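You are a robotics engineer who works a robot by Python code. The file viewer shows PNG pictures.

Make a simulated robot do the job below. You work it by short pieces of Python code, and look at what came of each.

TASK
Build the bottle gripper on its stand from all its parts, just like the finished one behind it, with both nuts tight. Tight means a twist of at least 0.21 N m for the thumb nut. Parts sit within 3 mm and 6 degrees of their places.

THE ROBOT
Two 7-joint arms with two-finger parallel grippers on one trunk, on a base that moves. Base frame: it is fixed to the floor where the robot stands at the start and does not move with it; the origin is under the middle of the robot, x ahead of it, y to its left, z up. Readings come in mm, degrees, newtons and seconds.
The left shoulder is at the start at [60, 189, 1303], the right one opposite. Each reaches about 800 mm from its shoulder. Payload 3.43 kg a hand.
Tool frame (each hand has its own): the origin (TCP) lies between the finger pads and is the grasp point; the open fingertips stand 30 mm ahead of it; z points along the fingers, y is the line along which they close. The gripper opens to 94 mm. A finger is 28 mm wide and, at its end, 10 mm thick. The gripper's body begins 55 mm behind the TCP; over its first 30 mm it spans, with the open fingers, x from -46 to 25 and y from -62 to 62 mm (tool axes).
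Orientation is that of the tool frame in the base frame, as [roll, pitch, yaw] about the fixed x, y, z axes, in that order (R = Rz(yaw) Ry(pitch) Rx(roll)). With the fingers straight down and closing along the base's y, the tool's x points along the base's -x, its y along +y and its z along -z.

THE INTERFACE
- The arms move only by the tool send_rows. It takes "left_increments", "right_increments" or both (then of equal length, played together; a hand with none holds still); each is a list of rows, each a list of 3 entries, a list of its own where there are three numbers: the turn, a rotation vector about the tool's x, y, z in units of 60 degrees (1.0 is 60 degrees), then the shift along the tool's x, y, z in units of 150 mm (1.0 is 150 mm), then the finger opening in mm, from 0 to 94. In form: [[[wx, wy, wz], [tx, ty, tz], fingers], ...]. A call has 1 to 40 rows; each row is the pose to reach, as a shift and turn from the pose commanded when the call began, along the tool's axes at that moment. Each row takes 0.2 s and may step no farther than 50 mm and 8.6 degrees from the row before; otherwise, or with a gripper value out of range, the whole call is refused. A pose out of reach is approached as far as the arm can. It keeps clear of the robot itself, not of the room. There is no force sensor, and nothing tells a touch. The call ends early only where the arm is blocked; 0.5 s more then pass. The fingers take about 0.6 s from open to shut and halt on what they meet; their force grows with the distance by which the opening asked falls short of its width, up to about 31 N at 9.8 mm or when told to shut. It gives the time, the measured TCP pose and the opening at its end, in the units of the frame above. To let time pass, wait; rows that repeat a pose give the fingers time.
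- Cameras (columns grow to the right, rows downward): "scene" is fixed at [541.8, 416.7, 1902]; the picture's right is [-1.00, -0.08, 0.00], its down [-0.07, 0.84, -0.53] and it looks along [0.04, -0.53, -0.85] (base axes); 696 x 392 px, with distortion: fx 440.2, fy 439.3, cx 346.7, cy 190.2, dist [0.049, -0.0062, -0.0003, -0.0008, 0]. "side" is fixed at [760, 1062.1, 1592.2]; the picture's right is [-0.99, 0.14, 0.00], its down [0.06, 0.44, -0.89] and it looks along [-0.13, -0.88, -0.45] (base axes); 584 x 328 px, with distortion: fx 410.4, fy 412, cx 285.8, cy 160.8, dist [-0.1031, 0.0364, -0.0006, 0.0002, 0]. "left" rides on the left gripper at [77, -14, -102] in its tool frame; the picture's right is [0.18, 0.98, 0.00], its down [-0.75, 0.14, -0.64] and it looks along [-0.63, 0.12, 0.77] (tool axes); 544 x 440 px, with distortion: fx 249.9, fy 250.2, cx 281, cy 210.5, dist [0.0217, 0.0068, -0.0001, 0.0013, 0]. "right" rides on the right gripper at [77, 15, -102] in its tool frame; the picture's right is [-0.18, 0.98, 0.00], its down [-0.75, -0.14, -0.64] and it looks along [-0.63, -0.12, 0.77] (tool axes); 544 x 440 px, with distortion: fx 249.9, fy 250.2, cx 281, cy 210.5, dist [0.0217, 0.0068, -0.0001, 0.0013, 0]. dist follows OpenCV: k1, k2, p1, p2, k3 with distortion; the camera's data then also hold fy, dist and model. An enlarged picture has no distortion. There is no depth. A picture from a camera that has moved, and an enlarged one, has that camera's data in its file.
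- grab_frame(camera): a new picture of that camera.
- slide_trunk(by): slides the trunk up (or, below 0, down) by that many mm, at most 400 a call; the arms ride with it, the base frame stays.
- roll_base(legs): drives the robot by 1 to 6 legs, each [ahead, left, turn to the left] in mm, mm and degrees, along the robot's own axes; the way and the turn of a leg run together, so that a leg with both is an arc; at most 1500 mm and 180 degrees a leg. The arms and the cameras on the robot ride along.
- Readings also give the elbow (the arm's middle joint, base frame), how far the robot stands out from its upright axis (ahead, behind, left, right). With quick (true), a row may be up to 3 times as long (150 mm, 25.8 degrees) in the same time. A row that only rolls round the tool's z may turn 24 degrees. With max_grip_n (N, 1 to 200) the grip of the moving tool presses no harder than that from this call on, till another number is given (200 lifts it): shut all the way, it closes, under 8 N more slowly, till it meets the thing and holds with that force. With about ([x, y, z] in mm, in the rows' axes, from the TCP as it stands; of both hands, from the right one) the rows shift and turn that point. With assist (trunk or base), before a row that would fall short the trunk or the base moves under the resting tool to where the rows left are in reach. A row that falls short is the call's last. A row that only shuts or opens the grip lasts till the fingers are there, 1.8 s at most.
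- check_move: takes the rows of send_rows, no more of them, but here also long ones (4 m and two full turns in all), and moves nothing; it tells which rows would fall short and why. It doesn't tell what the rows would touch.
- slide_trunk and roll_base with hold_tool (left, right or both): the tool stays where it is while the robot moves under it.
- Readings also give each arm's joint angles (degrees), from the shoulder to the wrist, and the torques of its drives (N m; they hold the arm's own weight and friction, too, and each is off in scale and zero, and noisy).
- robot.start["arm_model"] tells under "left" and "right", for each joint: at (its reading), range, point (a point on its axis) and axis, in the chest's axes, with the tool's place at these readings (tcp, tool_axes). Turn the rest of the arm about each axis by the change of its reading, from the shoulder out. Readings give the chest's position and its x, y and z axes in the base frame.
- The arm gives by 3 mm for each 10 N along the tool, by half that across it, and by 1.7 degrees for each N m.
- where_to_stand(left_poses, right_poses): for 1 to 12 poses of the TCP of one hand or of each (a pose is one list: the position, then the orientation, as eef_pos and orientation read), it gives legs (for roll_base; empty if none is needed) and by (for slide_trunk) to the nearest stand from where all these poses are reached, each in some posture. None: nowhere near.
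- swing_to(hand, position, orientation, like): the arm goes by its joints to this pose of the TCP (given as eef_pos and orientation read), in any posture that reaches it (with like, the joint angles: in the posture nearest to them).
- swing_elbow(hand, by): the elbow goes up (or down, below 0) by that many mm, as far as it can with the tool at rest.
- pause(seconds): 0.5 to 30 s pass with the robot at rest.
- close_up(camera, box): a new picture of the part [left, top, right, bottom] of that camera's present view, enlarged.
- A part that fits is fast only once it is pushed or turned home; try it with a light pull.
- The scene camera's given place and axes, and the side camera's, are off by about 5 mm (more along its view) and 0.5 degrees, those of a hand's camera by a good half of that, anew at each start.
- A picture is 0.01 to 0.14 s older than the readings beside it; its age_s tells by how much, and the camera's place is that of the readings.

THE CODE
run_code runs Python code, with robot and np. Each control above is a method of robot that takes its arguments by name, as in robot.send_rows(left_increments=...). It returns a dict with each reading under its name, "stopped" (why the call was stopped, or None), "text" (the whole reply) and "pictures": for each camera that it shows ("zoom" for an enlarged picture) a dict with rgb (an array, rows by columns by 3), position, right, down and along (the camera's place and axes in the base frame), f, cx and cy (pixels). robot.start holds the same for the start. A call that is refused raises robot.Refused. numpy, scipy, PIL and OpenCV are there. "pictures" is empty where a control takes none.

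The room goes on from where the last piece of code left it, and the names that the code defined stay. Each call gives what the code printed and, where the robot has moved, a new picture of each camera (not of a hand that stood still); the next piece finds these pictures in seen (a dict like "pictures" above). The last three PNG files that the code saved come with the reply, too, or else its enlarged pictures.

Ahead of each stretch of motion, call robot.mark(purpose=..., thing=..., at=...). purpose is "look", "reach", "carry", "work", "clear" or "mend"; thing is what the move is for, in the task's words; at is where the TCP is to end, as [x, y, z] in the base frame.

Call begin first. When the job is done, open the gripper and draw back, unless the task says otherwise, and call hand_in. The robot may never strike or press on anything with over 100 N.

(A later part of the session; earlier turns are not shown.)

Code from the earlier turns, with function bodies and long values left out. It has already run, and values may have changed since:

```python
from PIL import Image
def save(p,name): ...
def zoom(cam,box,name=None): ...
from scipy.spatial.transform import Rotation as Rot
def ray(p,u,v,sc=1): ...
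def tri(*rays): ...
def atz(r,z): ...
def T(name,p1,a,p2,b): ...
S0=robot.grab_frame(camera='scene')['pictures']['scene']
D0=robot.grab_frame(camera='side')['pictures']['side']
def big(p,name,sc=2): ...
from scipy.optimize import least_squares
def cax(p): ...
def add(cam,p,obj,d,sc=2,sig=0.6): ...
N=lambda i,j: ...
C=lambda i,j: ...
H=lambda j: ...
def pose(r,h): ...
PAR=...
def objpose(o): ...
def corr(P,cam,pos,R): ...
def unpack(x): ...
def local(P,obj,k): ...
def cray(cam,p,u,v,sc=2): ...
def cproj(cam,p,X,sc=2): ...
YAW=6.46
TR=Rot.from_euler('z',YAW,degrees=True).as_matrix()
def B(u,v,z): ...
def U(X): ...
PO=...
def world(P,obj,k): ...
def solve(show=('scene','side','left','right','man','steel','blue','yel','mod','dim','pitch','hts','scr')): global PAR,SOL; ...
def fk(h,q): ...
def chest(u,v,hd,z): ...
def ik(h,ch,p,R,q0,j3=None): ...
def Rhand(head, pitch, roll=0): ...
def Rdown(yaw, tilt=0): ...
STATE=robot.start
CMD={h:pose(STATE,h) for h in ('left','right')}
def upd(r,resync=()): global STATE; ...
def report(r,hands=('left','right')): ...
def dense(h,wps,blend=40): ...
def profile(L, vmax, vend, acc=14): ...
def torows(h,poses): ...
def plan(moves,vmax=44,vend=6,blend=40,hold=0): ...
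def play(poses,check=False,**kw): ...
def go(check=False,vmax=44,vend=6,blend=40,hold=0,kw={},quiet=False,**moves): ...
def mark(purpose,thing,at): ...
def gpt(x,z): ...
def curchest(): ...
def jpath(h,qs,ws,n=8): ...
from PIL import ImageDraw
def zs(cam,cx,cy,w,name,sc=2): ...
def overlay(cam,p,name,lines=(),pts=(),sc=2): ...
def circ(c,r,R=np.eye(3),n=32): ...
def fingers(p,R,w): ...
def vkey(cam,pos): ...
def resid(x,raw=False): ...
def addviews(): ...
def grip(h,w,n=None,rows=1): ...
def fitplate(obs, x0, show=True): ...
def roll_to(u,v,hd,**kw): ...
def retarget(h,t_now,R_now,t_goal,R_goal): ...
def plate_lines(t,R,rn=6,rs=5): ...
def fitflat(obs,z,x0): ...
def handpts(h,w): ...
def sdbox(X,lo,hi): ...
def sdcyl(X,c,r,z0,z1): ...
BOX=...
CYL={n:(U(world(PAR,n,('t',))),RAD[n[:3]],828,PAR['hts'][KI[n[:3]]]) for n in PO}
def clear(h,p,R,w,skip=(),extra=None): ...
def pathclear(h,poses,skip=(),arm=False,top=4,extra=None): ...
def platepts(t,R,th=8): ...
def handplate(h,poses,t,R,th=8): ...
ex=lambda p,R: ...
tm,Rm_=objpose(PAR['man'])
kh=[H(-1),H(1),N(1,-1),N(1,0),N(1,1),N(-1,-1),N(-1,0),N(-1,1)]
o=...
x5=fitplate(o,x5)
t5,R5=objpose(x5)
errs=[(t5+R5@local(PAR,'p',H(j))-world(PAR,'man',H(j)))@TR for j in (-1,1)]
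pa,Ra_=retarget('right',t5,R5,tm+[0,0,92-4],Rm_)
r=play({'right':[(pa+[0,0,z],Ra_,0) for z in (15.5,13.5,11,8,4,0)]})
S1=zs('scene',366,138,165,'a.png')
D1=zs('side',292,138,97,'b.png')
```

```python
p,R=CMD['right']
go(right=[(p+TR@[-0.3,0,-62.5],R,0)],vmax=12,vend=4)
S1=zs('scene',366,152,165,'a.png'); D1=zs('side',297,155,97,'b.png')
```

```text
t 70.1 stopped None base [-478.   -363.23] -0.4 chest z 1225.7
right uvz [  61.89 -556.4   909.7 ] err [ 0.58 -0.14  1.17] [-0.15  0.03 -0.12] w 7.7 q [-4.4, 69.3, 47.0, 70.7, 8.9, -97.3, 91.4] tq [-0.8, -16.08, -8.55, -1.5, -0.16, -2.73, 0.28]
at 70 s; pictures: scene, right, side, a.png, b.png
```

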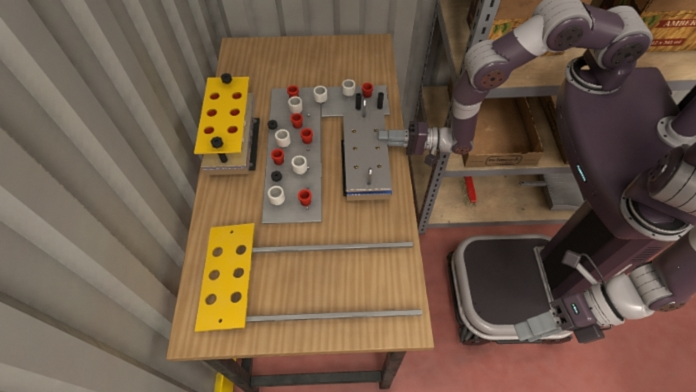

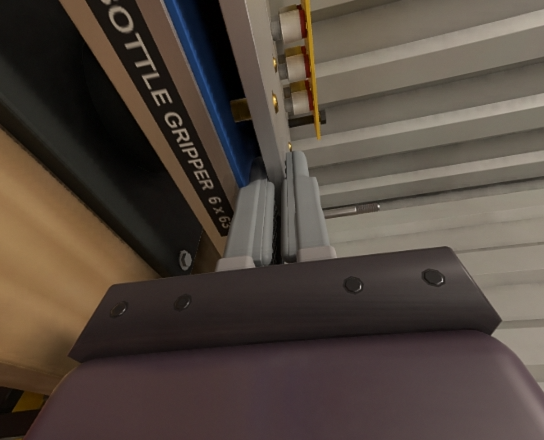

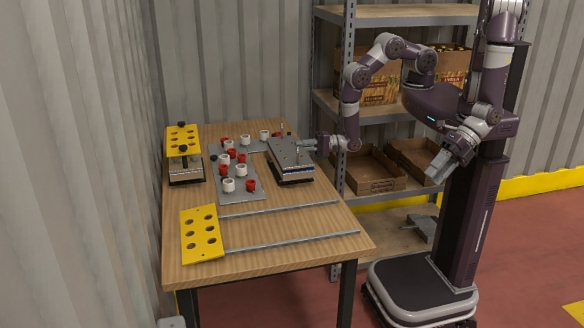

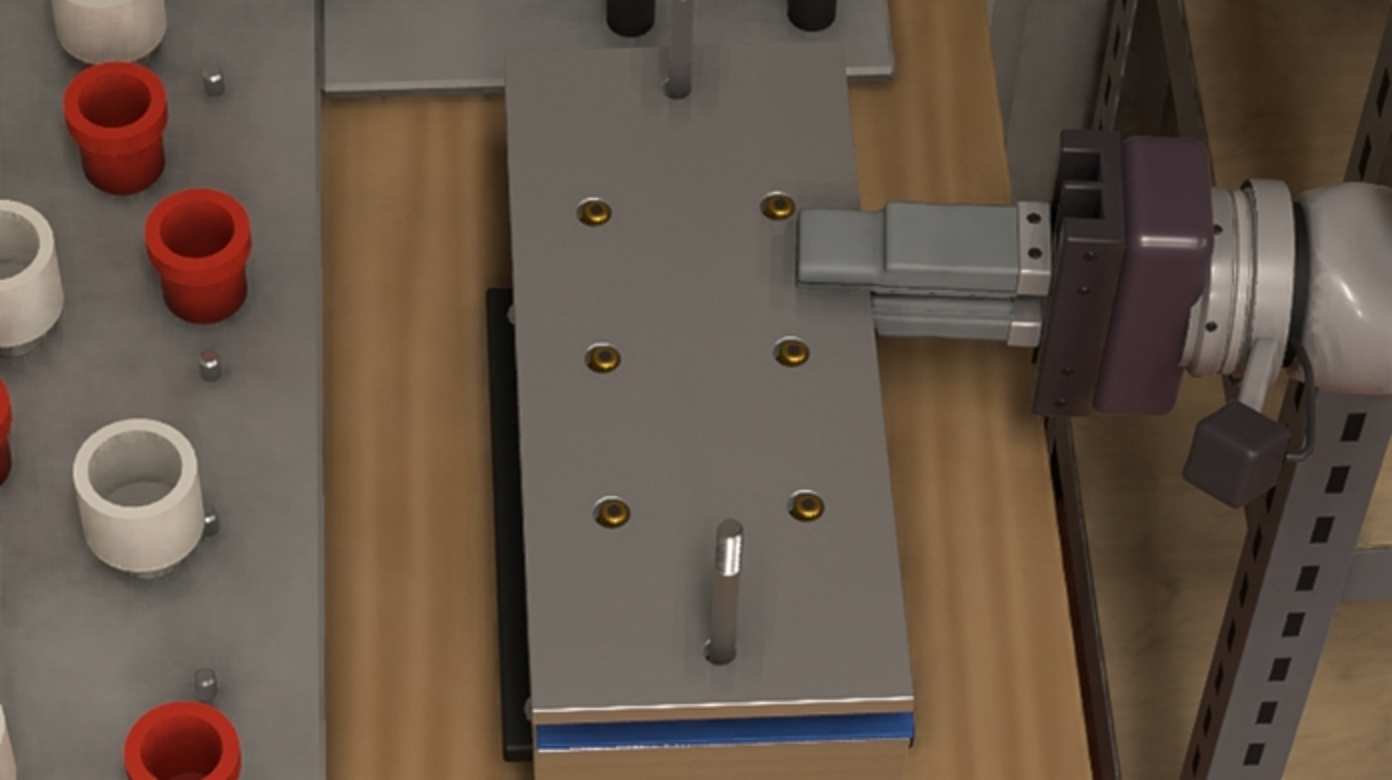

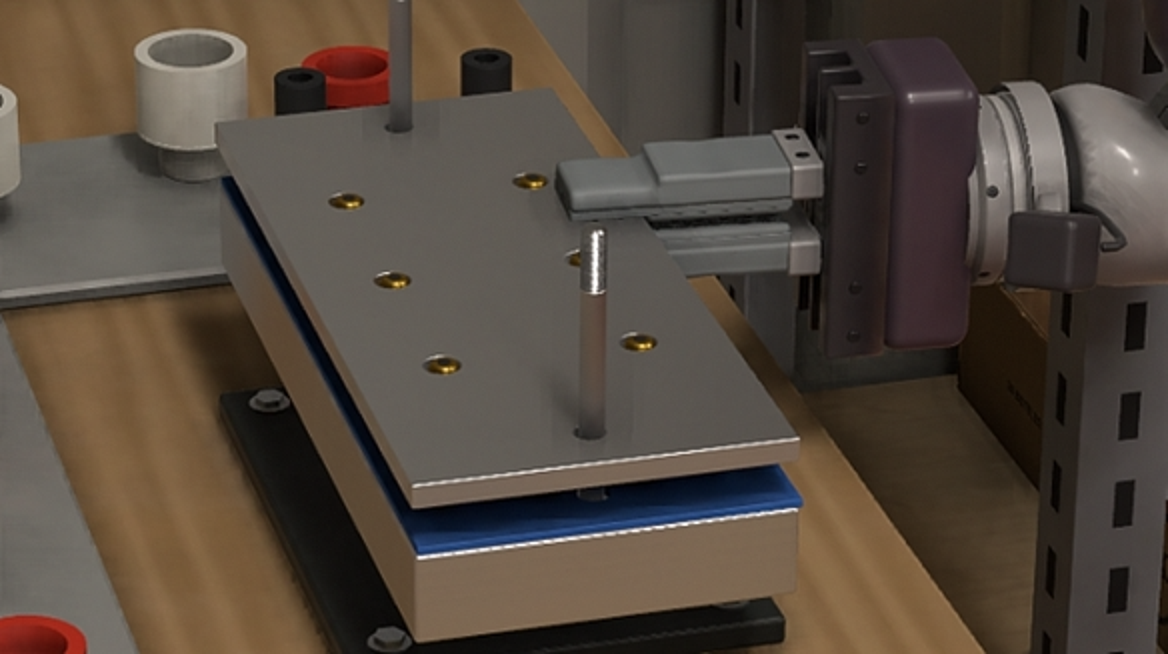

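```python
p,R=CMD['right']
mark('clear','steel plate',p-R[:,2]*50)
grip('right',14)
go(right=[(p-R[:,2]*50,R,17)],vmax=10,vend=10)
S1=zs('scene',366,152,165,'a.png'); D1=zs('side',297,155,97,'b.png'); R1=zs('right',230,130,300,'c.png')
```

```text
width 14.1 t 70.8 [-0.19, -12.69, -6.67, -0.71, -0.04, -1.5, 0.13]
t 73.1 stopped None base [-478.   -363.23] -0.4 chest z 1226.7
right uvz [  10.41 -553.38  908.8 ] err [-1.1  -1.52  0.55] [-0.16 -0.17 -0.12] w 17.1 q [-6.1, 67.4, 52.9, 75.2, 11.0, -105.6, 93.3] tq [-0.26, -10.72, -4.74, 0.7, -0.14, -1.14, 0.0]
at 73 s; pictures: scene, right, side, a.png, b.png, c.png
```

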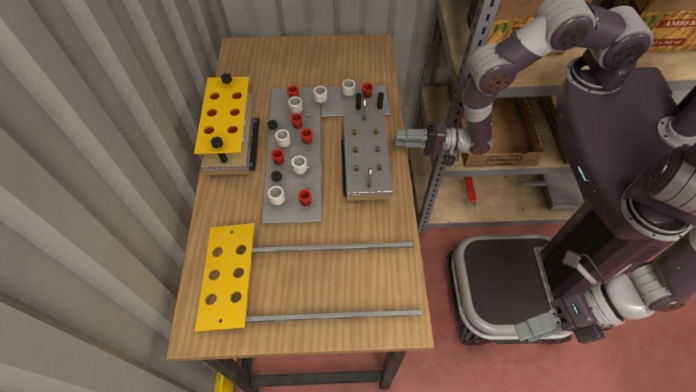

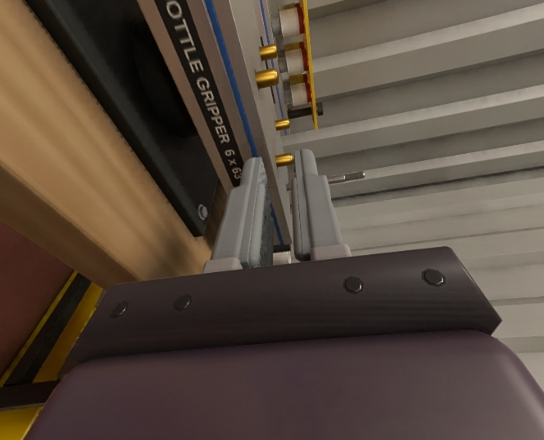

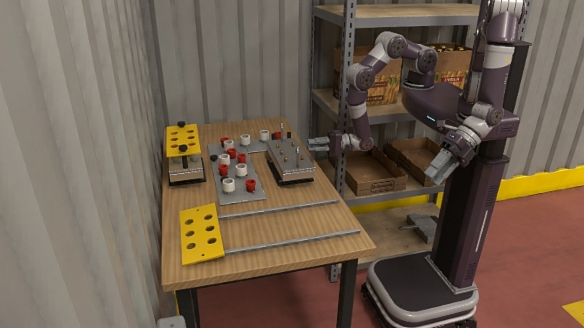

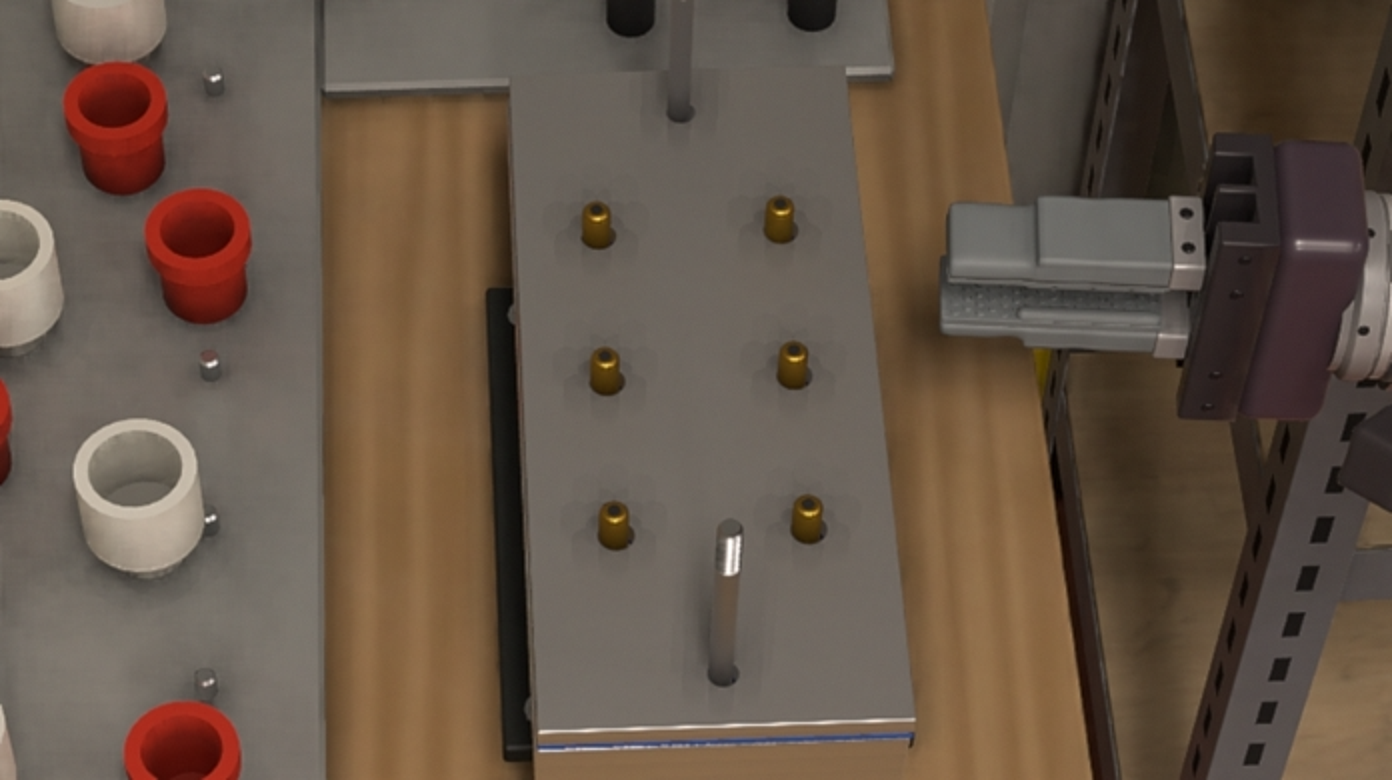

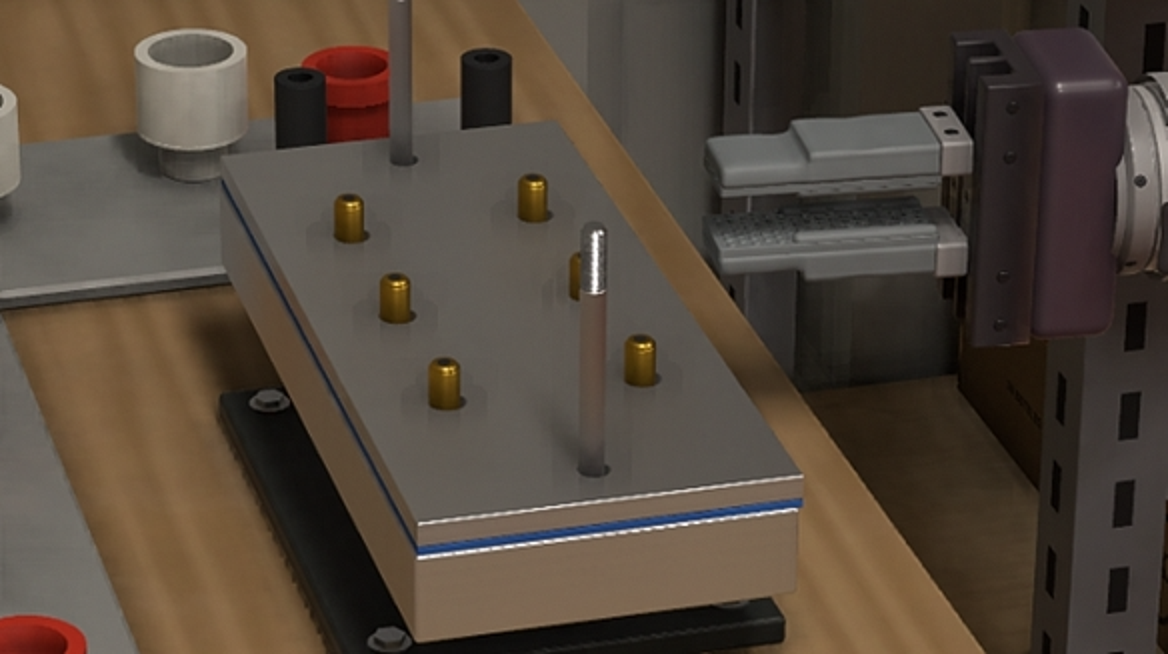

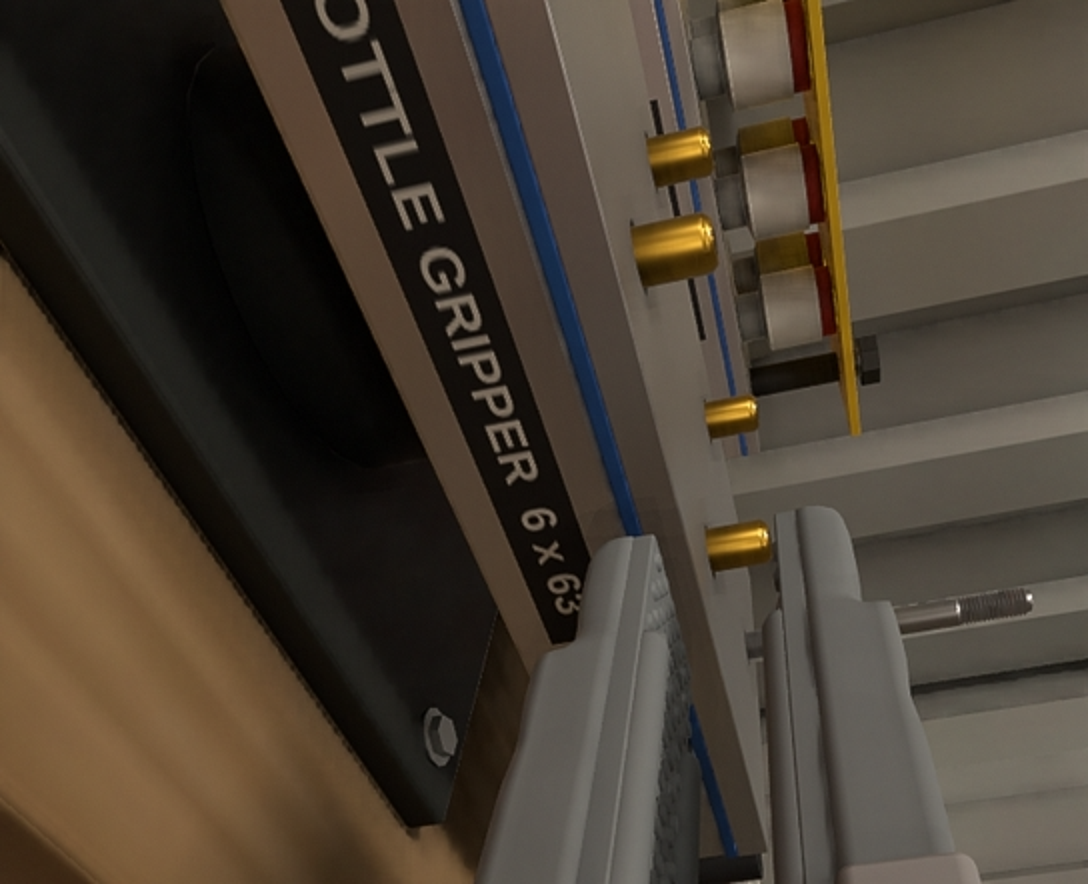

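```python
from scipy.ndimage import map_coordinates, gaussian_filter
def campose(cam,p): return corr(PAR,cam,np.array(p['position'],float),cax(p))
def zoomat(cam,X,w,name=None):
    p0={'scene':S0,'side':D0}.get(cam) or robot.grab_frame(camera=cam)['pictures'][cam]
    u,v=cproj(cam,p0,X,1); return zs(cam,u,v,w,name)
# contour models: (kind, radius, depth below top[, depth2])
MOD={'cup':[['top',19.5,0],['top',14.5,0],['front',19.5,35],['side',19.5,3,32]],
     'lin':[['top',18,0],['top',12,0],['front',18,10],['front',14,37],['side',14,20,34]],
     'spa':[['top',9.3,0],['top',4.8,0],['front',9.3,59],['side',9.3,4,55]]}
def contour(model,c,o):
    P=[];Tn=[];I=[]; d=o[:2]-c[:2]; a0=np.arctan2(d[1],d[0])
    for i,m in enumerate(model):
        r=m[1]
        if m[0] in ('top','front'):
            a=a0+(np.linspace(0,2*np.pi,40,endpoint=False) if m[0]=='top' else np.linspace(-1.25,1.25,18))
            P+=list(c+np.c_[r*np.cos(a),r*np.sin(a),0*a-m[2]]); Tn+=list(np.c_[-np.sin(a),np.cos(a),0*a]); I+=[i]*len(a)
        else:
            da=np.arccos(r/np.linalg.norm(d))
            for s in (-1,1):
                for z in np.linspace(m[2],m[3],10):
                    P.append(c+[r*np.cos(a0+s*da),r*np.sin(a0+s*da),-z]); Tn.append([0,0,1.]); I.append(i)
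    return np.array(P),np.array(Tn),np.array(I)
def hidden(P,o,hand):
    if hand is None: return np.zeros(len(P),bool)
    p,R,w=hand; A=(P-p)@R; O=(o-p)@R; D=O-A; out=np.zeros(len(P),bool)
    bs=[((-15.5,w/2-1.5,-56),(15.5,w/2+11.5,31.5)),((-15.5,-w/2-11.5,-56),(15.5,-w/2+1.5,31.5)),((-15.5,w/2,-56),(15.5,w/2+17,4)),((-15.5,-w/2-17,-56),(15.5,-w/2,4)),((-27,-50,-250),(27,50,-53)),((-48,-20,-120),(0,20,-72))]
    for lo,hi in bs:
        t1=(np.array(lo)-A)/D; t2=(np.array(hi)-A)/D
        tn=np.minimum(t1,t2).max(1); tf=np.maximum(t1,t2).min(1); out|=(tn<tf)&(tf>0)&(tn<1)
    return out
def edgefit(pics,kind,c0,hand=None,fixz=None,dims=False,name=None,rng=(7,4,2.5),model=None):
    model=[list(m) for m in (model or MOD[kind])]; c=np.array(c0,float)
    G=[[gaussian_filter(np.asarray(p['rgb'],float)[...,k],0.9) for k in range(3)] for p in pics]
    for it,rg in enumerate(rng):
        data=[]
        for p,g in zip(pics,G):
            cam=p['cam']; o,_=campose(cam,p); P,Tn,I=contour(model,c,o); ok=~hidden(P,o,hand)
            uv=cproj(cam,p,P,1); t=cproj(cam,p,P+Tn*.2,1)-uv; n=np.c_[-t[:,1],t[:,0]]; n/=np.linalg.norm(n,axis=1)[:,None]
            s=np.arange(-rg-1,rg+1.01,.25); Q=uv[:,None]+n[:,None]*s[None,:,None]
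            V=np.stack([map_coordinates(x,[Q[...,1],Q[...,0]],order=1,mode='nearest') for x in g],-1)
            gr=np.linalg.norm(V[:,8:]-V[:,:-8],axis=2); ss=s[4:-4]; k=(gr*np.exp(-(ss/rg)**2*.3)).argmax(1)
            ok&=(k>0)&(k<len(ss)-1)&(gr.max(1)>5)&(uv[:,0]>3)&(uv[:,1]>3)&(uv[:,0]<g[0].shape[1]-3)&(uv[:,1]<g[0].shape[0]-3)
            data.append((p,o,ok,uv+n*ss[k][:,None],n))
        def mk(x):
            if not dims: return model
            m2=[list(m) for m in model]
            for i,m in enumerate(m2):
                m[1]+=x[3+2*i]
                if m[0]=='front': m[2]+=x[4+2*i]
            return m2
        def f(x):
            r=[]
            for p,o,ok,E,n in data:
                P,_,_=contour(mk(x),x[:3],o); r+=list(((cproj(p['cam'],p,P,1)-E)*n).sum(1)[ok])
            if fixz is not None: r.append((x[2]-fixz[0])/fixz[1]*2)
            return np.r_[r,x[3:]*.05]
        s_=least_squares(f,np.r_[c,np.zeros(2*len(model) if dims else 0)],loss='cauchy',f_scale=1.5 if it==0 else .6)
        c=s_.x[:3]; model=mk(s_.x)
    r=f(np.r_[c,np.zeros(2*len(model) if dims else 0)]); q=(len(r),round(float((np.abs(r)<.8).mean()),2))
    if name:
        ims=[]
        for p,o,ok,E,n in data:
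            im=Image.fromarray(np.asarray(p['rgb']).astype(np.uint8)); im=im.resize((im.width*2,im.height*2),Image.BICUBIC); d=ImageDraw.Draw(im)
            P,_,_=contour(model,c,o); uv=cproj(p['cam'],p,P,2)
            for (u,v),k in zip(uv,ok):
                if k: d.ellipse([u-1,v-1,u+1,v+1],fill=(0,255,0))
            u,v=cproj(p['cam'],p,c-[0,0,22],2); ims.append(im.crop((int(u)-220,int(v)-220,int(u)+220,int(v)+220)))
        W=Image.new('RGB',(440*len(ims),440))
        for i,im in enumerate(ims): W.paste(im,(440*i,0))
        W.save(name)
    return (c,q,model) if dims else (c,q)
def fixedpics(X): return [zoomat('scene',X,116),zoomat('side',X,97)]
for n,nm in (('cupA','a.png'),('cupB',None),('cupE',None),('linA','b.png'),('linC',None),('spaB','c.png')):
    X=world(PAR,n,('t',)); pics=fixedpics(X-[0,0,20])
    c,q,m=edgefit(pics,n[:3],X,dims=True,name=nm,rng=(6,4,3,2)); print(n,(c-X)@TR,q,[[k[0]]+[round(float(x),1) for x in k[1:]] for k in m])
```

```text
cupA [-0.03  0.34  0.25] (244, 1.0) [['top', 20.9, 0.0], ['top', 16.0, 0.0], ['front', 21.0, 31.1], ['side', 20.9, 3.0, 32.0]]
cupB [ 0.06  0.3  -0.05] (239, 0.99) [['top', 20.9, 0.0], ['top', 16.0, 0.0], ['front', 21.0, 31.2], ['side', 20.9, 3.0, 32.0]]
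cupE [-0.06 -0.1  -0.43] (236, 0.99) [['top', 20.9, 0.0], ['top', 16.0, 0.0], ['front', 20.9, 31.4], ['side', 20.9, 3.0, 32.0]]
linA [0.14 0.32 0.86] (277, 0.95) [['top', 18.9, 0.0], ['top', 13.3, 0.0], ['front', 19.1, 8.6], ['front', 15.1, 35.9], ['side', 15.5, 20.0, 34.0]]
linC [0.23 0.03 0.38] (267, 0.98) [['top', 18.9, 0.0], ['top', 13.3, 0.0], ['front', 18.9, 8.9], ['front', 15.5, 34.9], ['side', 15.4, 20.0, 34.0]]
spaB [0.59 3.41 3.24] (186, 0.84) [['top', 9.5, 0.0], ['top', 4.5, 0.0], ['front', 9.3, 58.0], ['side', 9.2, 4.0, 55.0]]
at 73 s; pictures: a.png, b.png, c.png
```

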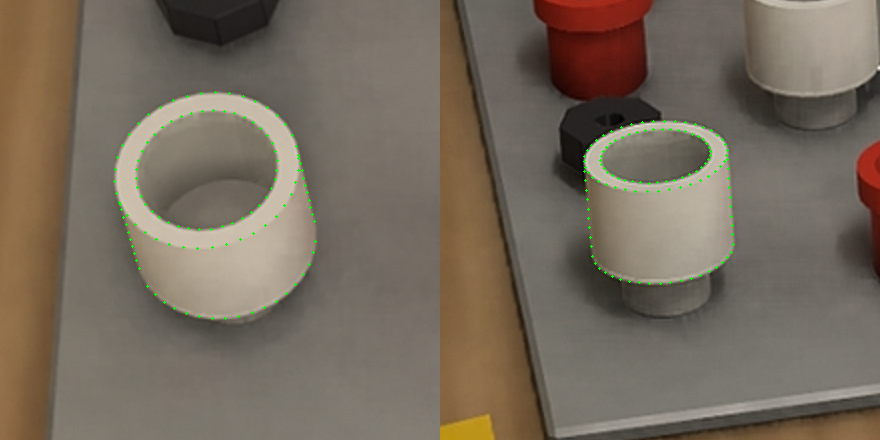

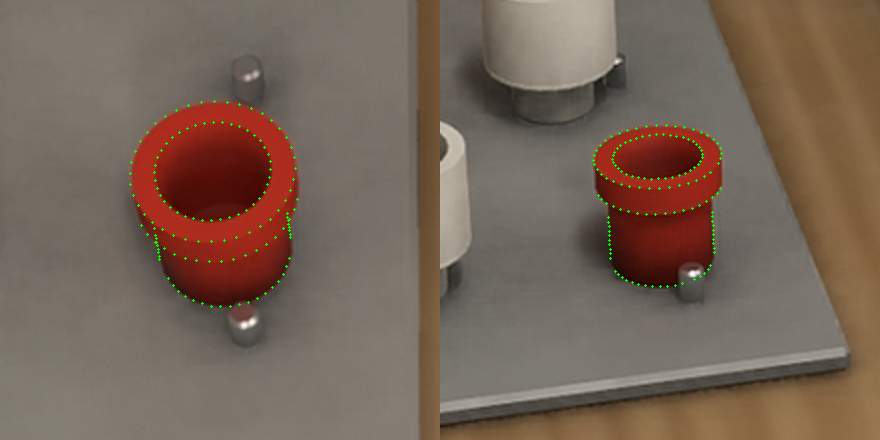

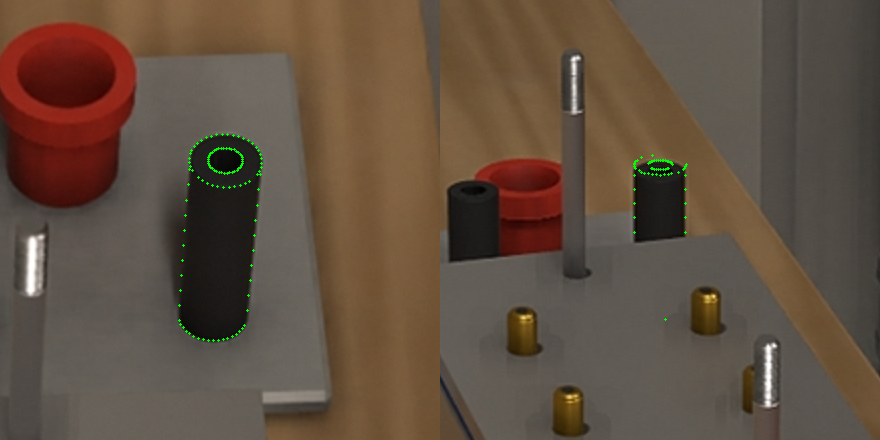

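```python
MOD={'cup':[['top',20.9,0],['top',16,0],['front',21,31.2],['side',20.9,3,28]],
     'lin':[['top',18.9,0],['top',13.3,0],['front',19,8.8],['front',15.3,35.5],['side',15.4,20,32]],
     'spa':[['top',9.4,0],['top',4.5,0],['front',9.3,58],['side',9.2,4,55]]}
RAD={'cup':21,'lin':19,'spa':9.5,'nut':17.5}; ZT={'cup':876.7,'lin':865.4,'spa':887.4,'nut':849.3}
POS={}
for n in PO:
    X=world(PAR,n,('t',)); X[2]=ZT[n[:3]]
    if n[:3]!='nut':
        c,q=edgefit(fixedpics(X-[0,0,20]),n[:3],X,fixz=(ZT[n[:3]],0.3),rng=(3,2.5,2)); print(n,U(c),(c-X)@TR,q); X=c
    POS[n]=X; CYL[n]=(U(X),RAD[n[:3]],828,ZT[n[:3]])
BOX['man']=((66,-657,820),(187,-381,901))
gone=[]
for n in ['cupF','cupE','cupD','cupC','cupB','cupA','linF','linE','linD','linC','linB','linA','spaB','spaA','nutB','nutA']:
    w={'cup':52,'lin':48,'spa':30,'nut':45}[n[:3]]; dz={'cup':8,'lin':22,'spa':5,'nut':19}[n[:3]]
    gone.append(n)
    print(n,[(y,int(min(clear('right',POS[n]+[0,0,dz],Rdown(y),w,skip=gone+['table','tray1','tray2']).values()))) for y in range(0,181,15)])
```

```text
cupA [ 378.17 -405.56  876.96] [-0.03  0.32  0.26] (237, 0.99)
cupB [ 317.23 -506.98  876.69] [ 0.06  0.31 -0.01] (234, 0.99)
cupC [ 369.   -606.14  876.81] [0.08 0.3  0.11] (231, 0.95)
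cupD [ 334.24 -738.57  876.53] [ 0.02  0.02 -0.17] (221, 0.97)
cupE [ 255.97 -781.9   876.31] [-0.05 -0.07 -0.39] (228, 0.99)
cupF [ 164.65 -807.25  876.64] [ 0.05  0.39 -0.06] (227, 0.99)
linA [ 300.9  -400.94  865.85] [0.14 0.23 0.45] (267, 0.95)
linB [ 381.59 -544.49  865.8 ] [0.02 0.32 0.4 ] (268, 0.96)
linC [ 298.49 -619.95  865.51] [0.24 0.1  0.11] (261, 0.97)
linD [ 329.59 -682.22  865.38] [ 0.05  0.07 -0.02] (256, 0.96)
linE [ 344.31 -801.68  865.35] [ 0.13 -0.23 -0.05] (228, 0.92)
linF [ 103.92 -803.53  865.34] [ 0.28  0.46 -0.06] (216, 0.94)
spaA [ 136.32 -747.54  887.37] [-0.03 -0.02 -0.03] (191, 0.95)
spaB [  66.32 -747.86  886.94] [ 0.04 -0.16 -0.46] (186, 0.95)
cupF [(0, 13), (15, 13), (30, 14), (45, 9), (60, 3), (75, 4), (90, 5), (105, 3), (120, 5), (135, 12), (150, 21), (165, 20), (180, 13)]
cupE [(0, 43), (15, 47), (30, 39), (45, 34), (60, 32), (75, 33), (90, 26), (105, 25), (120, 27), (135, 25), (150, 27), (165, 34), (180, 43)]
cupD [(0, 1), (15, 0), (30, 0), (45, 4), (60, 13), (75, 20), (90, 28), (105, 25), (120, 18), (135, 10), (150, 2), (165, -1), (180, 1)]
cupC [(0, 6), (15, 5), (30, 10), (45, 19), (60, 18), (75, 14), (90, 15), (105, 16), (120, 14), (135, 7), (150, 5), (165, -6), (180, -12)]
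cupB [(0, 31), (15, 23), (30, 17), (45, 17), (60, 18), (75, 16), (90, 16), (105, 19), (120, 18), (135, 17), (150, 20), (165, 28), (180, 31)]
cupA [(0, 23), (15, 21), (30, 21), (45, 24), (60, 20), (75, 20), (90, 22), (105, 19), (120, 21), (135, 12), (150, 5), (165, 17), (180, 23)]
linF [(0, 14), (15, 15), (30, 17), (45, 15), (60, 16), (75, 22), (90, 32), (105, 22), (120, 14), (135, 12), (150, 14), (165, 12), (180, 14)]
linE [(0, 63), (15, 63), (30, 62), (45, 66), (60, 71), (75, 71), (90, 70), (105, 76), (120, 74), (135, 70), (150, 65), (165, 62), (180, 46)]
linD [(0, 13), (15, 14), (30, 16), (45, 13), (60, 15), (75, 21), (90, 25), (105, 24), (120, 23), (135, 26), (150, 25), (165, 18), (180, 13)]
linC [(0, 61), (15, 64), (30, 67), (45, 66), (60, 68), (75, 65), (90, 59), (105, 55), (120, 55), (135, 57), (150, 55), (165, 57), (180, 56)]
linB [(0, 14), (15, 12), (30, 13), (45, 18), (60, 24), (75, 25), (90, 30), (105, 25), (120, 23), (135, 9), (150, -5), (165, -13), (180, -13)]
linA [(0, 66), (15, 62), (30, 62), (45, 64), (60, 62), (75, 62), (90, 66), (105, 71), (120, 72), (135, 75), (150, 76), (165, 71), (180, 66)]
spaB [(0, 48), (15, 44), (30, 37), (45, 31), (60, 27), (75, 27), (90, 29), (105, 27), (120, 27), (135, 30), (150, 37), (165, 44), (180, 48)]
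spaA [(0, 59), (15, 56), (30, 53), (45, 55), (60, 60), (75, 57), (90, 60), (105, 59), (120, 57), (135, 58), (150, 54), (165, 54), (180, 59)]
nutB [(0, 7), (15, 4), (30, 5), (45, 3), (60, 0), (75, 2), (90, 6), (105, 2), (120, 0), (135, -15), (150, -31), (165, -32), (180, -32)]
nutA [(0, 28), (15, 25), (30, 26), (45, 24), (60, 21), (75, 24), (90, 27), (105, 22), (120, 21), (135, 5), (150, -10), (165, -22), (180, -29)]
at 73 s; pictures: 200_zoom.png, 201_zoom.png, 202_zoom.png
```

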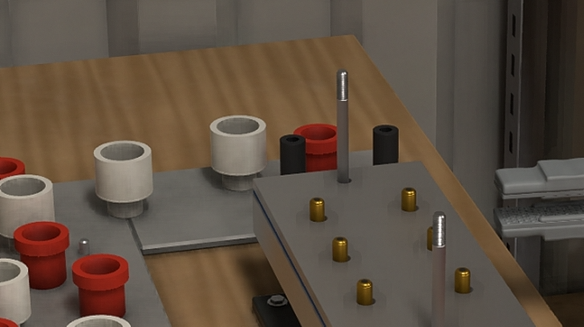

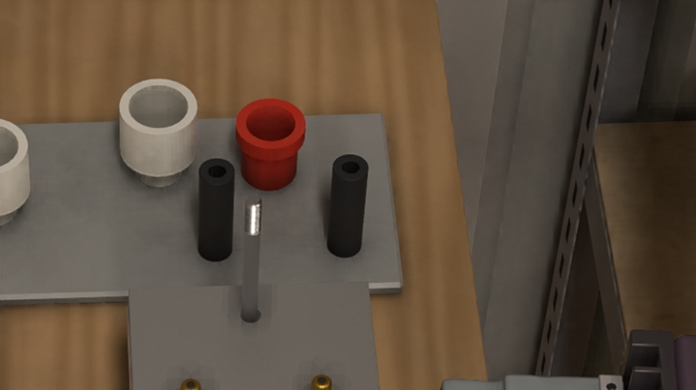

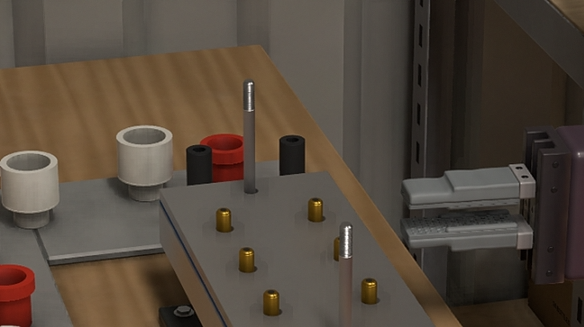

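```python
qR=np.array(STATE['right_joint angles']); u_,v_,_=U([*STATE['robot x, y, heading'][:2],0])
pv=B(u_+450,v_-230,1045)
qv,e,J=ik('right',curchest(),pv,Rdown(90),[5,20,30,100,0,30,-95]); print(qv,e)
qm=(qR+qv)/2; qm[4]=0; qm[5]=-28
wr=jpath('right',[qR,qm,qv],[17,35,52],7)
wr[-1]=(pv,Rdown(90),52)
print(np.array([U(w[0]) for w in wr]).round())
pl=plan(dict(right=wr),vmax=46,vend=12); b=pathclear('right',pl['right'],arm=False); r=play(pl,check=True)
```

```text
[  5.17  21.77  29.86  91.79   0.09  36.63 -95.6 ] 4.5908490355237306e-05
[[  32. -547.  897.]
 [  48. -545.  888.]
 [  59. -542.  882.]
 [  66. -542.  880.]
 [  69. -544.  882.]
 [  68. -549.  888.]
 [  64. -555.  898.]
 [  57. -561.  911.]
 [  48. -568.  927.]
 [  36. -574.  946.]
 [  22. -580.  968.]
 [   7. -585.  992.]
 [ -10. -589. 1018.]
 [ -28. -593. 1045.]]
right clearances [('man', -30.6), ('table', 23.2), ('stud-1', 57.9), ('shelf', 86.0)]
28 rows: every row is in reach
at 73 s; pictures: scene, side
```

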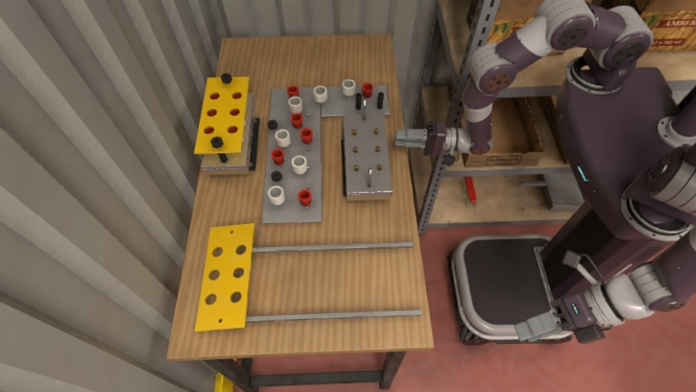

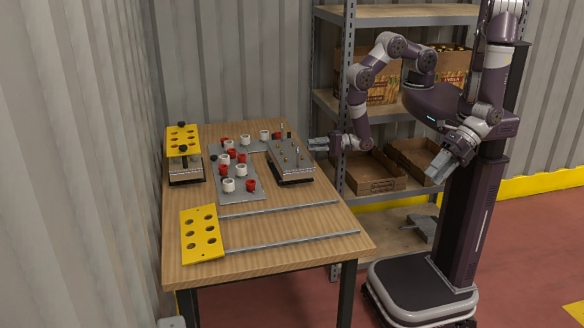

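```python
p0=CMD['right'][0]; pv=B(u_+450,-555,1045)
wr=[]
for f in np.linspace(0,1,11)[1:]:
    wr.append((p0+(pv-p0)*np.array([f**.7,f**.7,f]),Rhand(-5.2*(1-min(1,2*f))-0.4*min(1,2*f)*(1-f),90*f,180*f),17+35*f,8))
print(Rot.from_matrix(wr[-1][1].T@Rdown(90)).magnitude())
pl=plan(dict(right=wr),vmax=46,vend=12); 
q=qR
for p,R,w in pl['right'][::3]: q,e,J=ik('right',curchest(),p,R,q); print(q)
b=pathclear('right',pl['right']); r=play(pl,check=True)
```

```text
3.512220924902518e-16
[  -5.88   66.52   52.9    76.25   10.96 -104.51   95.59]
[ -5.01  56.72  52.94  87.83   8.83 -96.99 113.17]
[ -3.75  44.96  52.85  97.55   6.2  -84.12 133.81]
[ -2.4   33.03  52.65 103.46   3.78 -67.05 154.5 ]
[ -2.23  -8.05  95.    74.13   5.91 -27.98 172.  ]
[ -2.25 -15.35  95.    69.97  27.26  -5.5  172.  ]
[ -0.72   2.39  62.86  89.53  54.6   -0.42 164.84]
[ -0.24  43.13 -12.14 132.06  68.41   0.35 172.  ]
[ -3.47  42.5  -12.31 124.32 164.   -19.59  98.63]
[ -4.13  42.71 -12.31 121.77 164.   -26.04 108.06]
right clearances [('man', 24.5), ('table', 59.7), ('shelf', 89.4), ('stud-1', 106.1)]
28 rows: right hand would fall short: row 13, 14, 15, 16, 22, 23, 24, 25, 26, 27, 28 (row 13: joint 7 at its end (1 is at the shoulder); short by 3.0 mm and 4.0 degrees; another posture of the arm reaches the last pose; with assist the robot looks for a place from which the rows are in reach)
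at 73 s; pictures: scene, side
```

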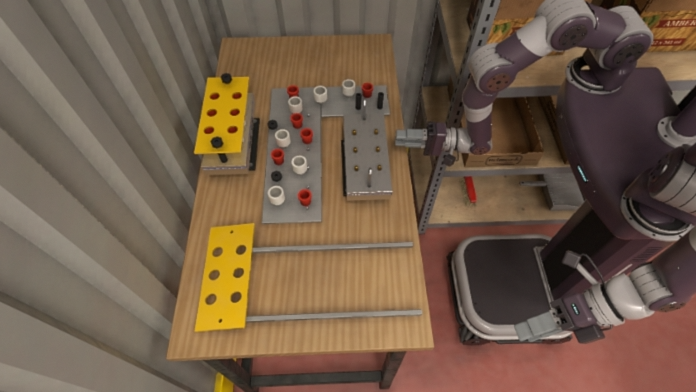

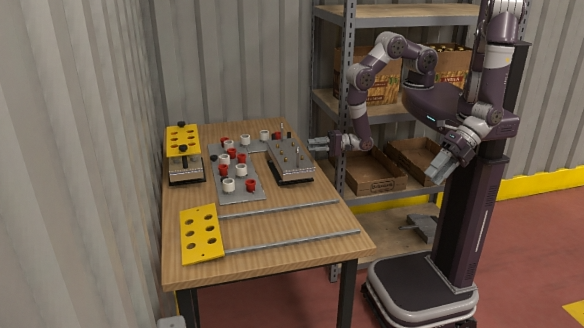

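```python
wr=[]
for f in np.linspace(0,1,11)[1:]:
    wr.append((p0+(pv-p0)*np.array([f**.7,f**.7,f]),Rhand(-5.2*(1-min(1,2*f))-0.4*min(1,2*f)*(1-f),90*f,-180*f),17+35*f,8))
pl=plan(dict(right=wr),vmax=46,vend=12); 
q=qR
for p,R,w in pl['right'][::3]: q,e,J=ik('right',curchest(),p,R,q); print(q)
b=pathclear('right',pl['right']); r=play(pl,check=True)
if 'every row' in r['text'] and min(b.values())>12:
    mark('reach','white cup',POS['cupE']+[0,0,8])
    r=play(pl); report(r,['right'])
    roll_to(-165,-365,0)
```

```text
[  -5.6    66.57   52.9    76.23   10.36 -104.62   91.09]
[ -4.75  56.99  52.9   87.66   8.28 -97.3   72.55]
[ -3.2   45.3   52.78  97.46   5.09 -84.62  49.94]
[ -1.82  33.58  52.57 103.4    2.53 -67.95  27.62]
[ -0.8   22.9   52.28 105.33   0.5  -48.27   5.9 ]
[ -0.6   14.5   51.97 103.36   0.14 -26.69 -15.92]
[ -0.48   9.51  51.69  98.    -1.06  -5.13 -36.74]
[ -0.3    8.04  51.41  90.1    1.38  15.45 -61.21]
[ -0.23   9.35  51.15  81.11   0.76  33.6  -81.04]
[ -0.4   10.71  51.02  76.42   0.09  41.9  -90.03]
right clearances [('man', 24.6), ('table', 58.6), ('shelf', 72.2), ('stud-1', 106.6)]
28 rows: every row is in reach
t 79.3 stopped None base [-478.   -363.23] -0.4 chest z 1231.1
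right uvz [ -30.26 -555.22 1045.9 ] err [-2.26 -0.22  0.9 ] [-0.   -0.2  -0.06] w 51.7 q [-0.8, 30.5, 12.6, 104.2, -0.2, 32.3, -89.5] tq [-0.49, -11.42, -8.41, -1.55, -0.21, 0.06, -0.02]
leg [313.0059936367398, -0.7901411958301915, 0.3600000000000003]
t 81.3 stopped None base [-174.11 -373.38] -0.4 chest z 1231.2
left uvz [ 160.86   25.26 1067.8 ] err [0. 0. 0.] [0. 0. 0.] w 29.3 q [56.4, 6.9, 37.2, 128.9, -52.3, -40.7, 97.9] tq [0.27, -8.21, -6.2, -1.48, -0.06, -0.86, -0.05]
right uvz [ 279.95 -558.44 1044.7 ] err [0. 0. 0.] [0. 0. 0.] w 51.7 q [-0.8, 29.9, 12.8, 104.9, -0.2, 31.9, -89.6] tq [-0.35, -11.98, -7.95, -1.43, -0.19, 0.08, 0.01]
at 81 s; pictures: scene, right, left, side
```

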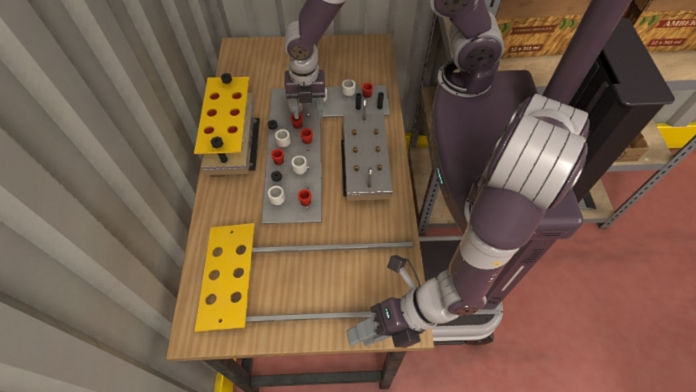

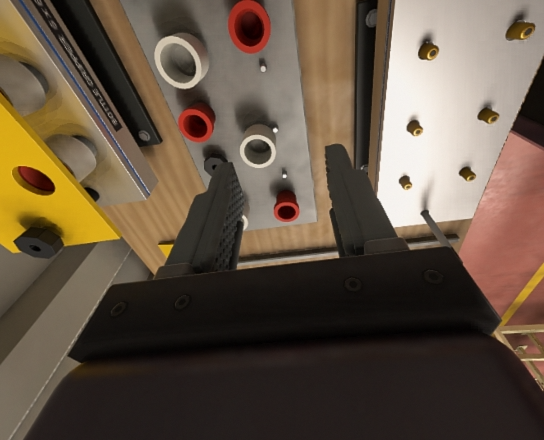

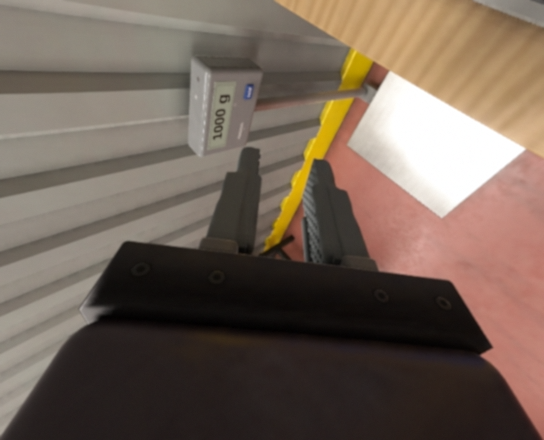

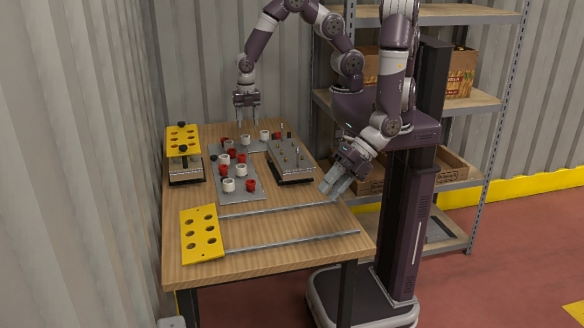

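```python
def nudge(h,g=0.5):
    p,R=pose(STATE,h); pc,Rc=CMD[h]
    CMD[h]=(pc+g*(p-pc),Rot.from_rotvec(g*Rot.from_matrix(R@Rc.T).as_rotvec()).as_matrix()@Rc)
def handnow(h='right'): return (*pose(STATE,h),STATE[h+'_gripper_width'])
def safego(wps,skip=(),extra=None,minclear=3,h='right',vmax=44,vend=6,free=True,hold=0):
    pl=plan({h:wps},vmax=vmax,vend=vend,hold=hold)
    at,L=dense(h,wps); fine=[at(t) for t in np.linspace(0,L,int(L/6)+2)]
    b=pathclear(h,fine,skip=skip,extra=extra,top=3)
    assert min(b.values())>minclear,'too close'
    n=len(pl[h]); r=robot.check_move(**{h+'_increments':torows(h,pl[h][:40])})
    assert 'every row' in r['text'],r['text']
    r=play(pl); report(r,[h])
    if free: nudge(h)
    return r
def locate(n,name=None,z=None,fz=0.3):
    X=POS[n].copy()
    if z is not None: X[2]=z
    c,q=edgefit(fixedpics(X-[0,0,20]),n[:3],X,hand=handnow(),fixz=(X[2],fz),name=name); print(n,U(c),'shift',(c-POS[n])@TR,q); return c,q
RD=Rdown(90); n='cupE'
safego([(POS[n]+TR@[5,40,110],RD,54,60),(POS[n]+[0,0,40],RD,54)])
c,q=locate(n,'a.png'); R1=zs('right',285,150,260,'b.png')
```

```text
right clearances [('cupE', 11.4), ('cupD', 31.4), ('cupF', 35.8)]
t 83.8 stopped None base [-174.11 -373.38] -0.4 chest z 1230.3
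right uvz [ 253.1  -782.24  917.3 ] err [-2.87 -0.34  0.99] [ 0.1  -0.2   0.14] w 53.8 q [30.9, 51.9, 16.3, 87.6, 0.6, 24.0, -122.0] tq [0.14, -13.5, -8.41, -1.3, -0.25, -0.09, -0.06]
cupE [ 255.96 -781.95  876.27] shift [-0.01 -0.05 -0.04] (222, 0.95)
at 84 s; pictures: scene, right, side, a.png, b.png
```

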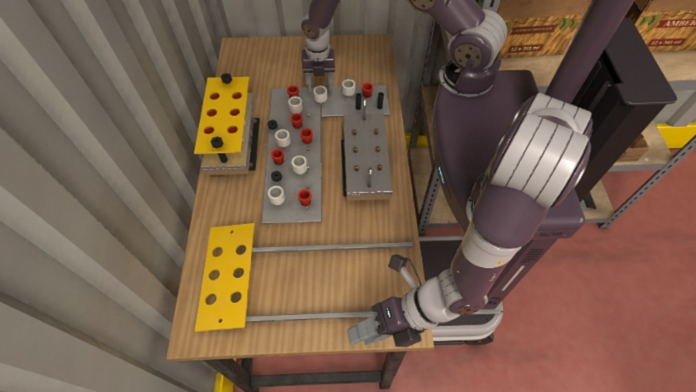

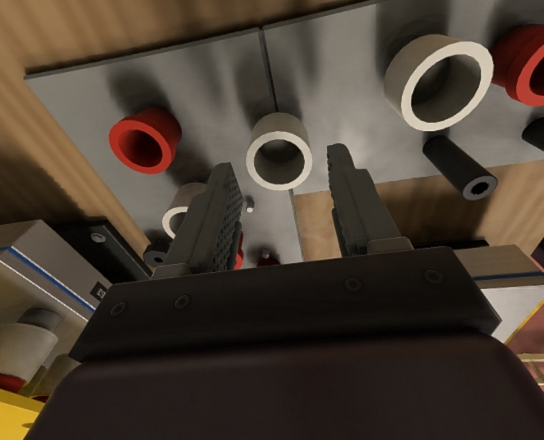

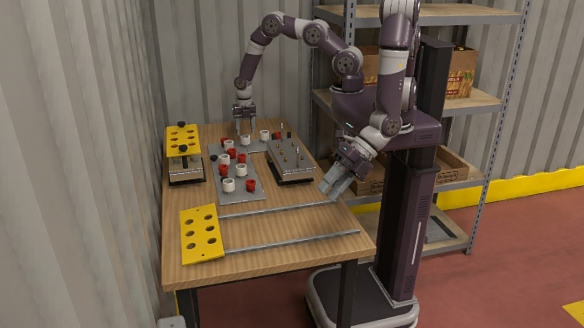

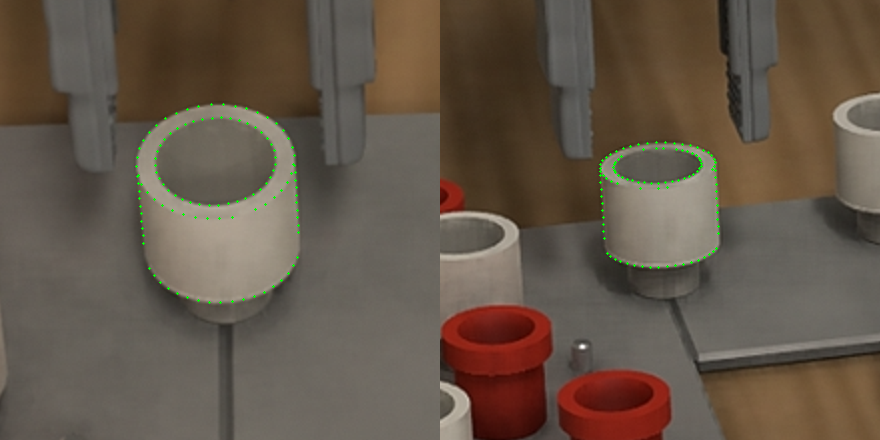

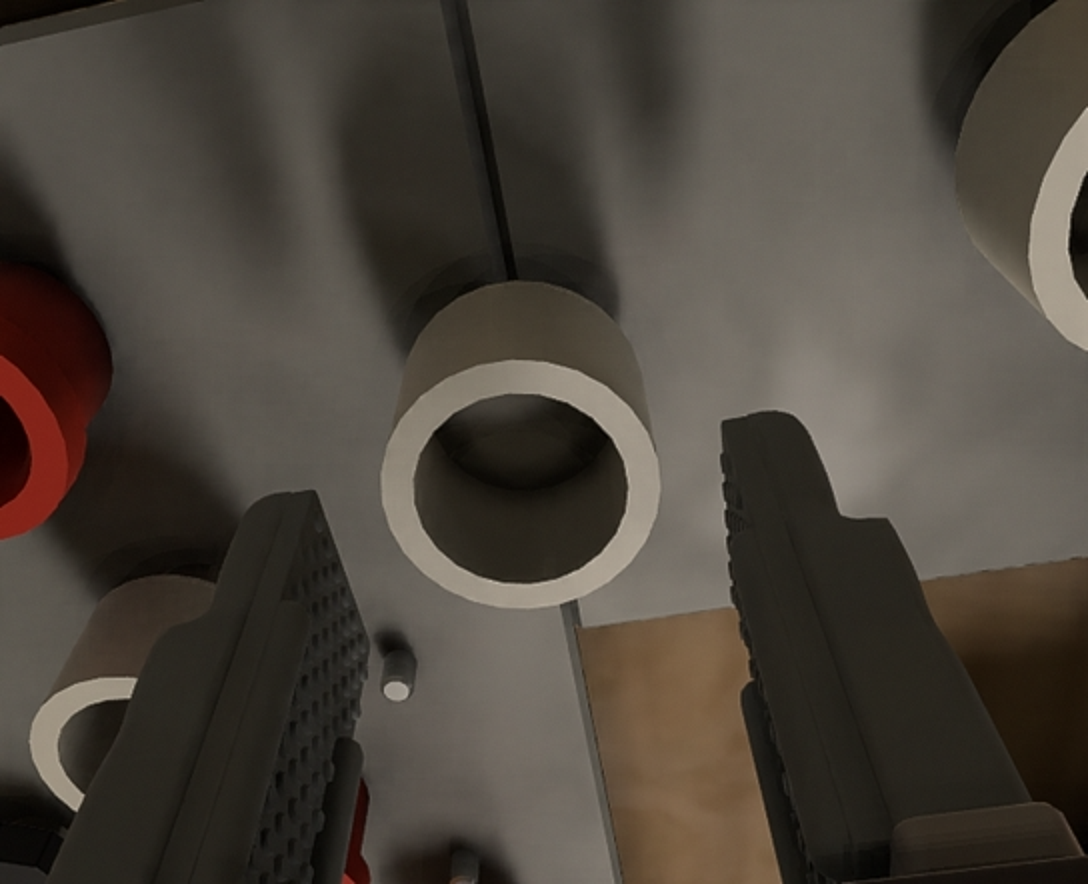

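```python
def handfit(kind,X,name=None,fixz=None,w=200):
    p=zoomat('right',X,w); return edgefit([p],kind,X,hand=handnow(),fixz=fixz,name=name,rng=(14,7,4,2.5),model=[m for m in MOD[kind] if m[0]=='top'])
ch_,q=handfit('cup',POS[n]); print((ch_-POS[n])@TR,q)
ch_,q=handfit('cup',POS[n],fixz=(POS[n][2],.1)); print((ch_-POS[n])@TR,q)
true=pose(STATE,'right')[0]-(ch_-POS[n]); print('true-CMD',(true-CMD['right'][0])@TR)
CMD['right']=(CMD['right'][0]+np.r_[(true-CMD['right'][0])[:2],0],CMD['right'][1])
safego([(POS[n]+[0,0,8],RD,52)],skip=[n],vmax=14,vend=6)
grip('right',0)
c,q=locate(n,'a.png')
```

```text
[-0.34 -0.77 -0.12] (80, 1.0)
[-0.35 -0.83 -0.01] (81, 1.0)
true-CMD [-1.08  0.66  0.5 ]
right clearances [('tray1', 26.3), ('tray2', 26.3), ('cupD', 26.7)]
t 85.6 stopped None base [-174.11 -373.38] -0.4 chest z 1230.3
right uvz [ 258.34 -781.23  884.2 ] err [ 2.37  0.67 -0.11] [ 0.2  -0.1   0.14] w 51.9 q [30.6, 57.3, 16.7, 83.4, 0.5, 22.5, -121.6] tq [-0.51, -13.52, -8.67, -1.39, -0.22, 0.07, -0.01]
width 40.3 t 86.4 [-0.31, -13.77, -8.36, -1.22, -0.16, 0.0, -0.06]
cupE [ 257.81 -781.98  876.32] shift [ 1.84 -0.08  0.01] (146, 0.95)
at 86 s; pictures: scene, right, side, a.png
```

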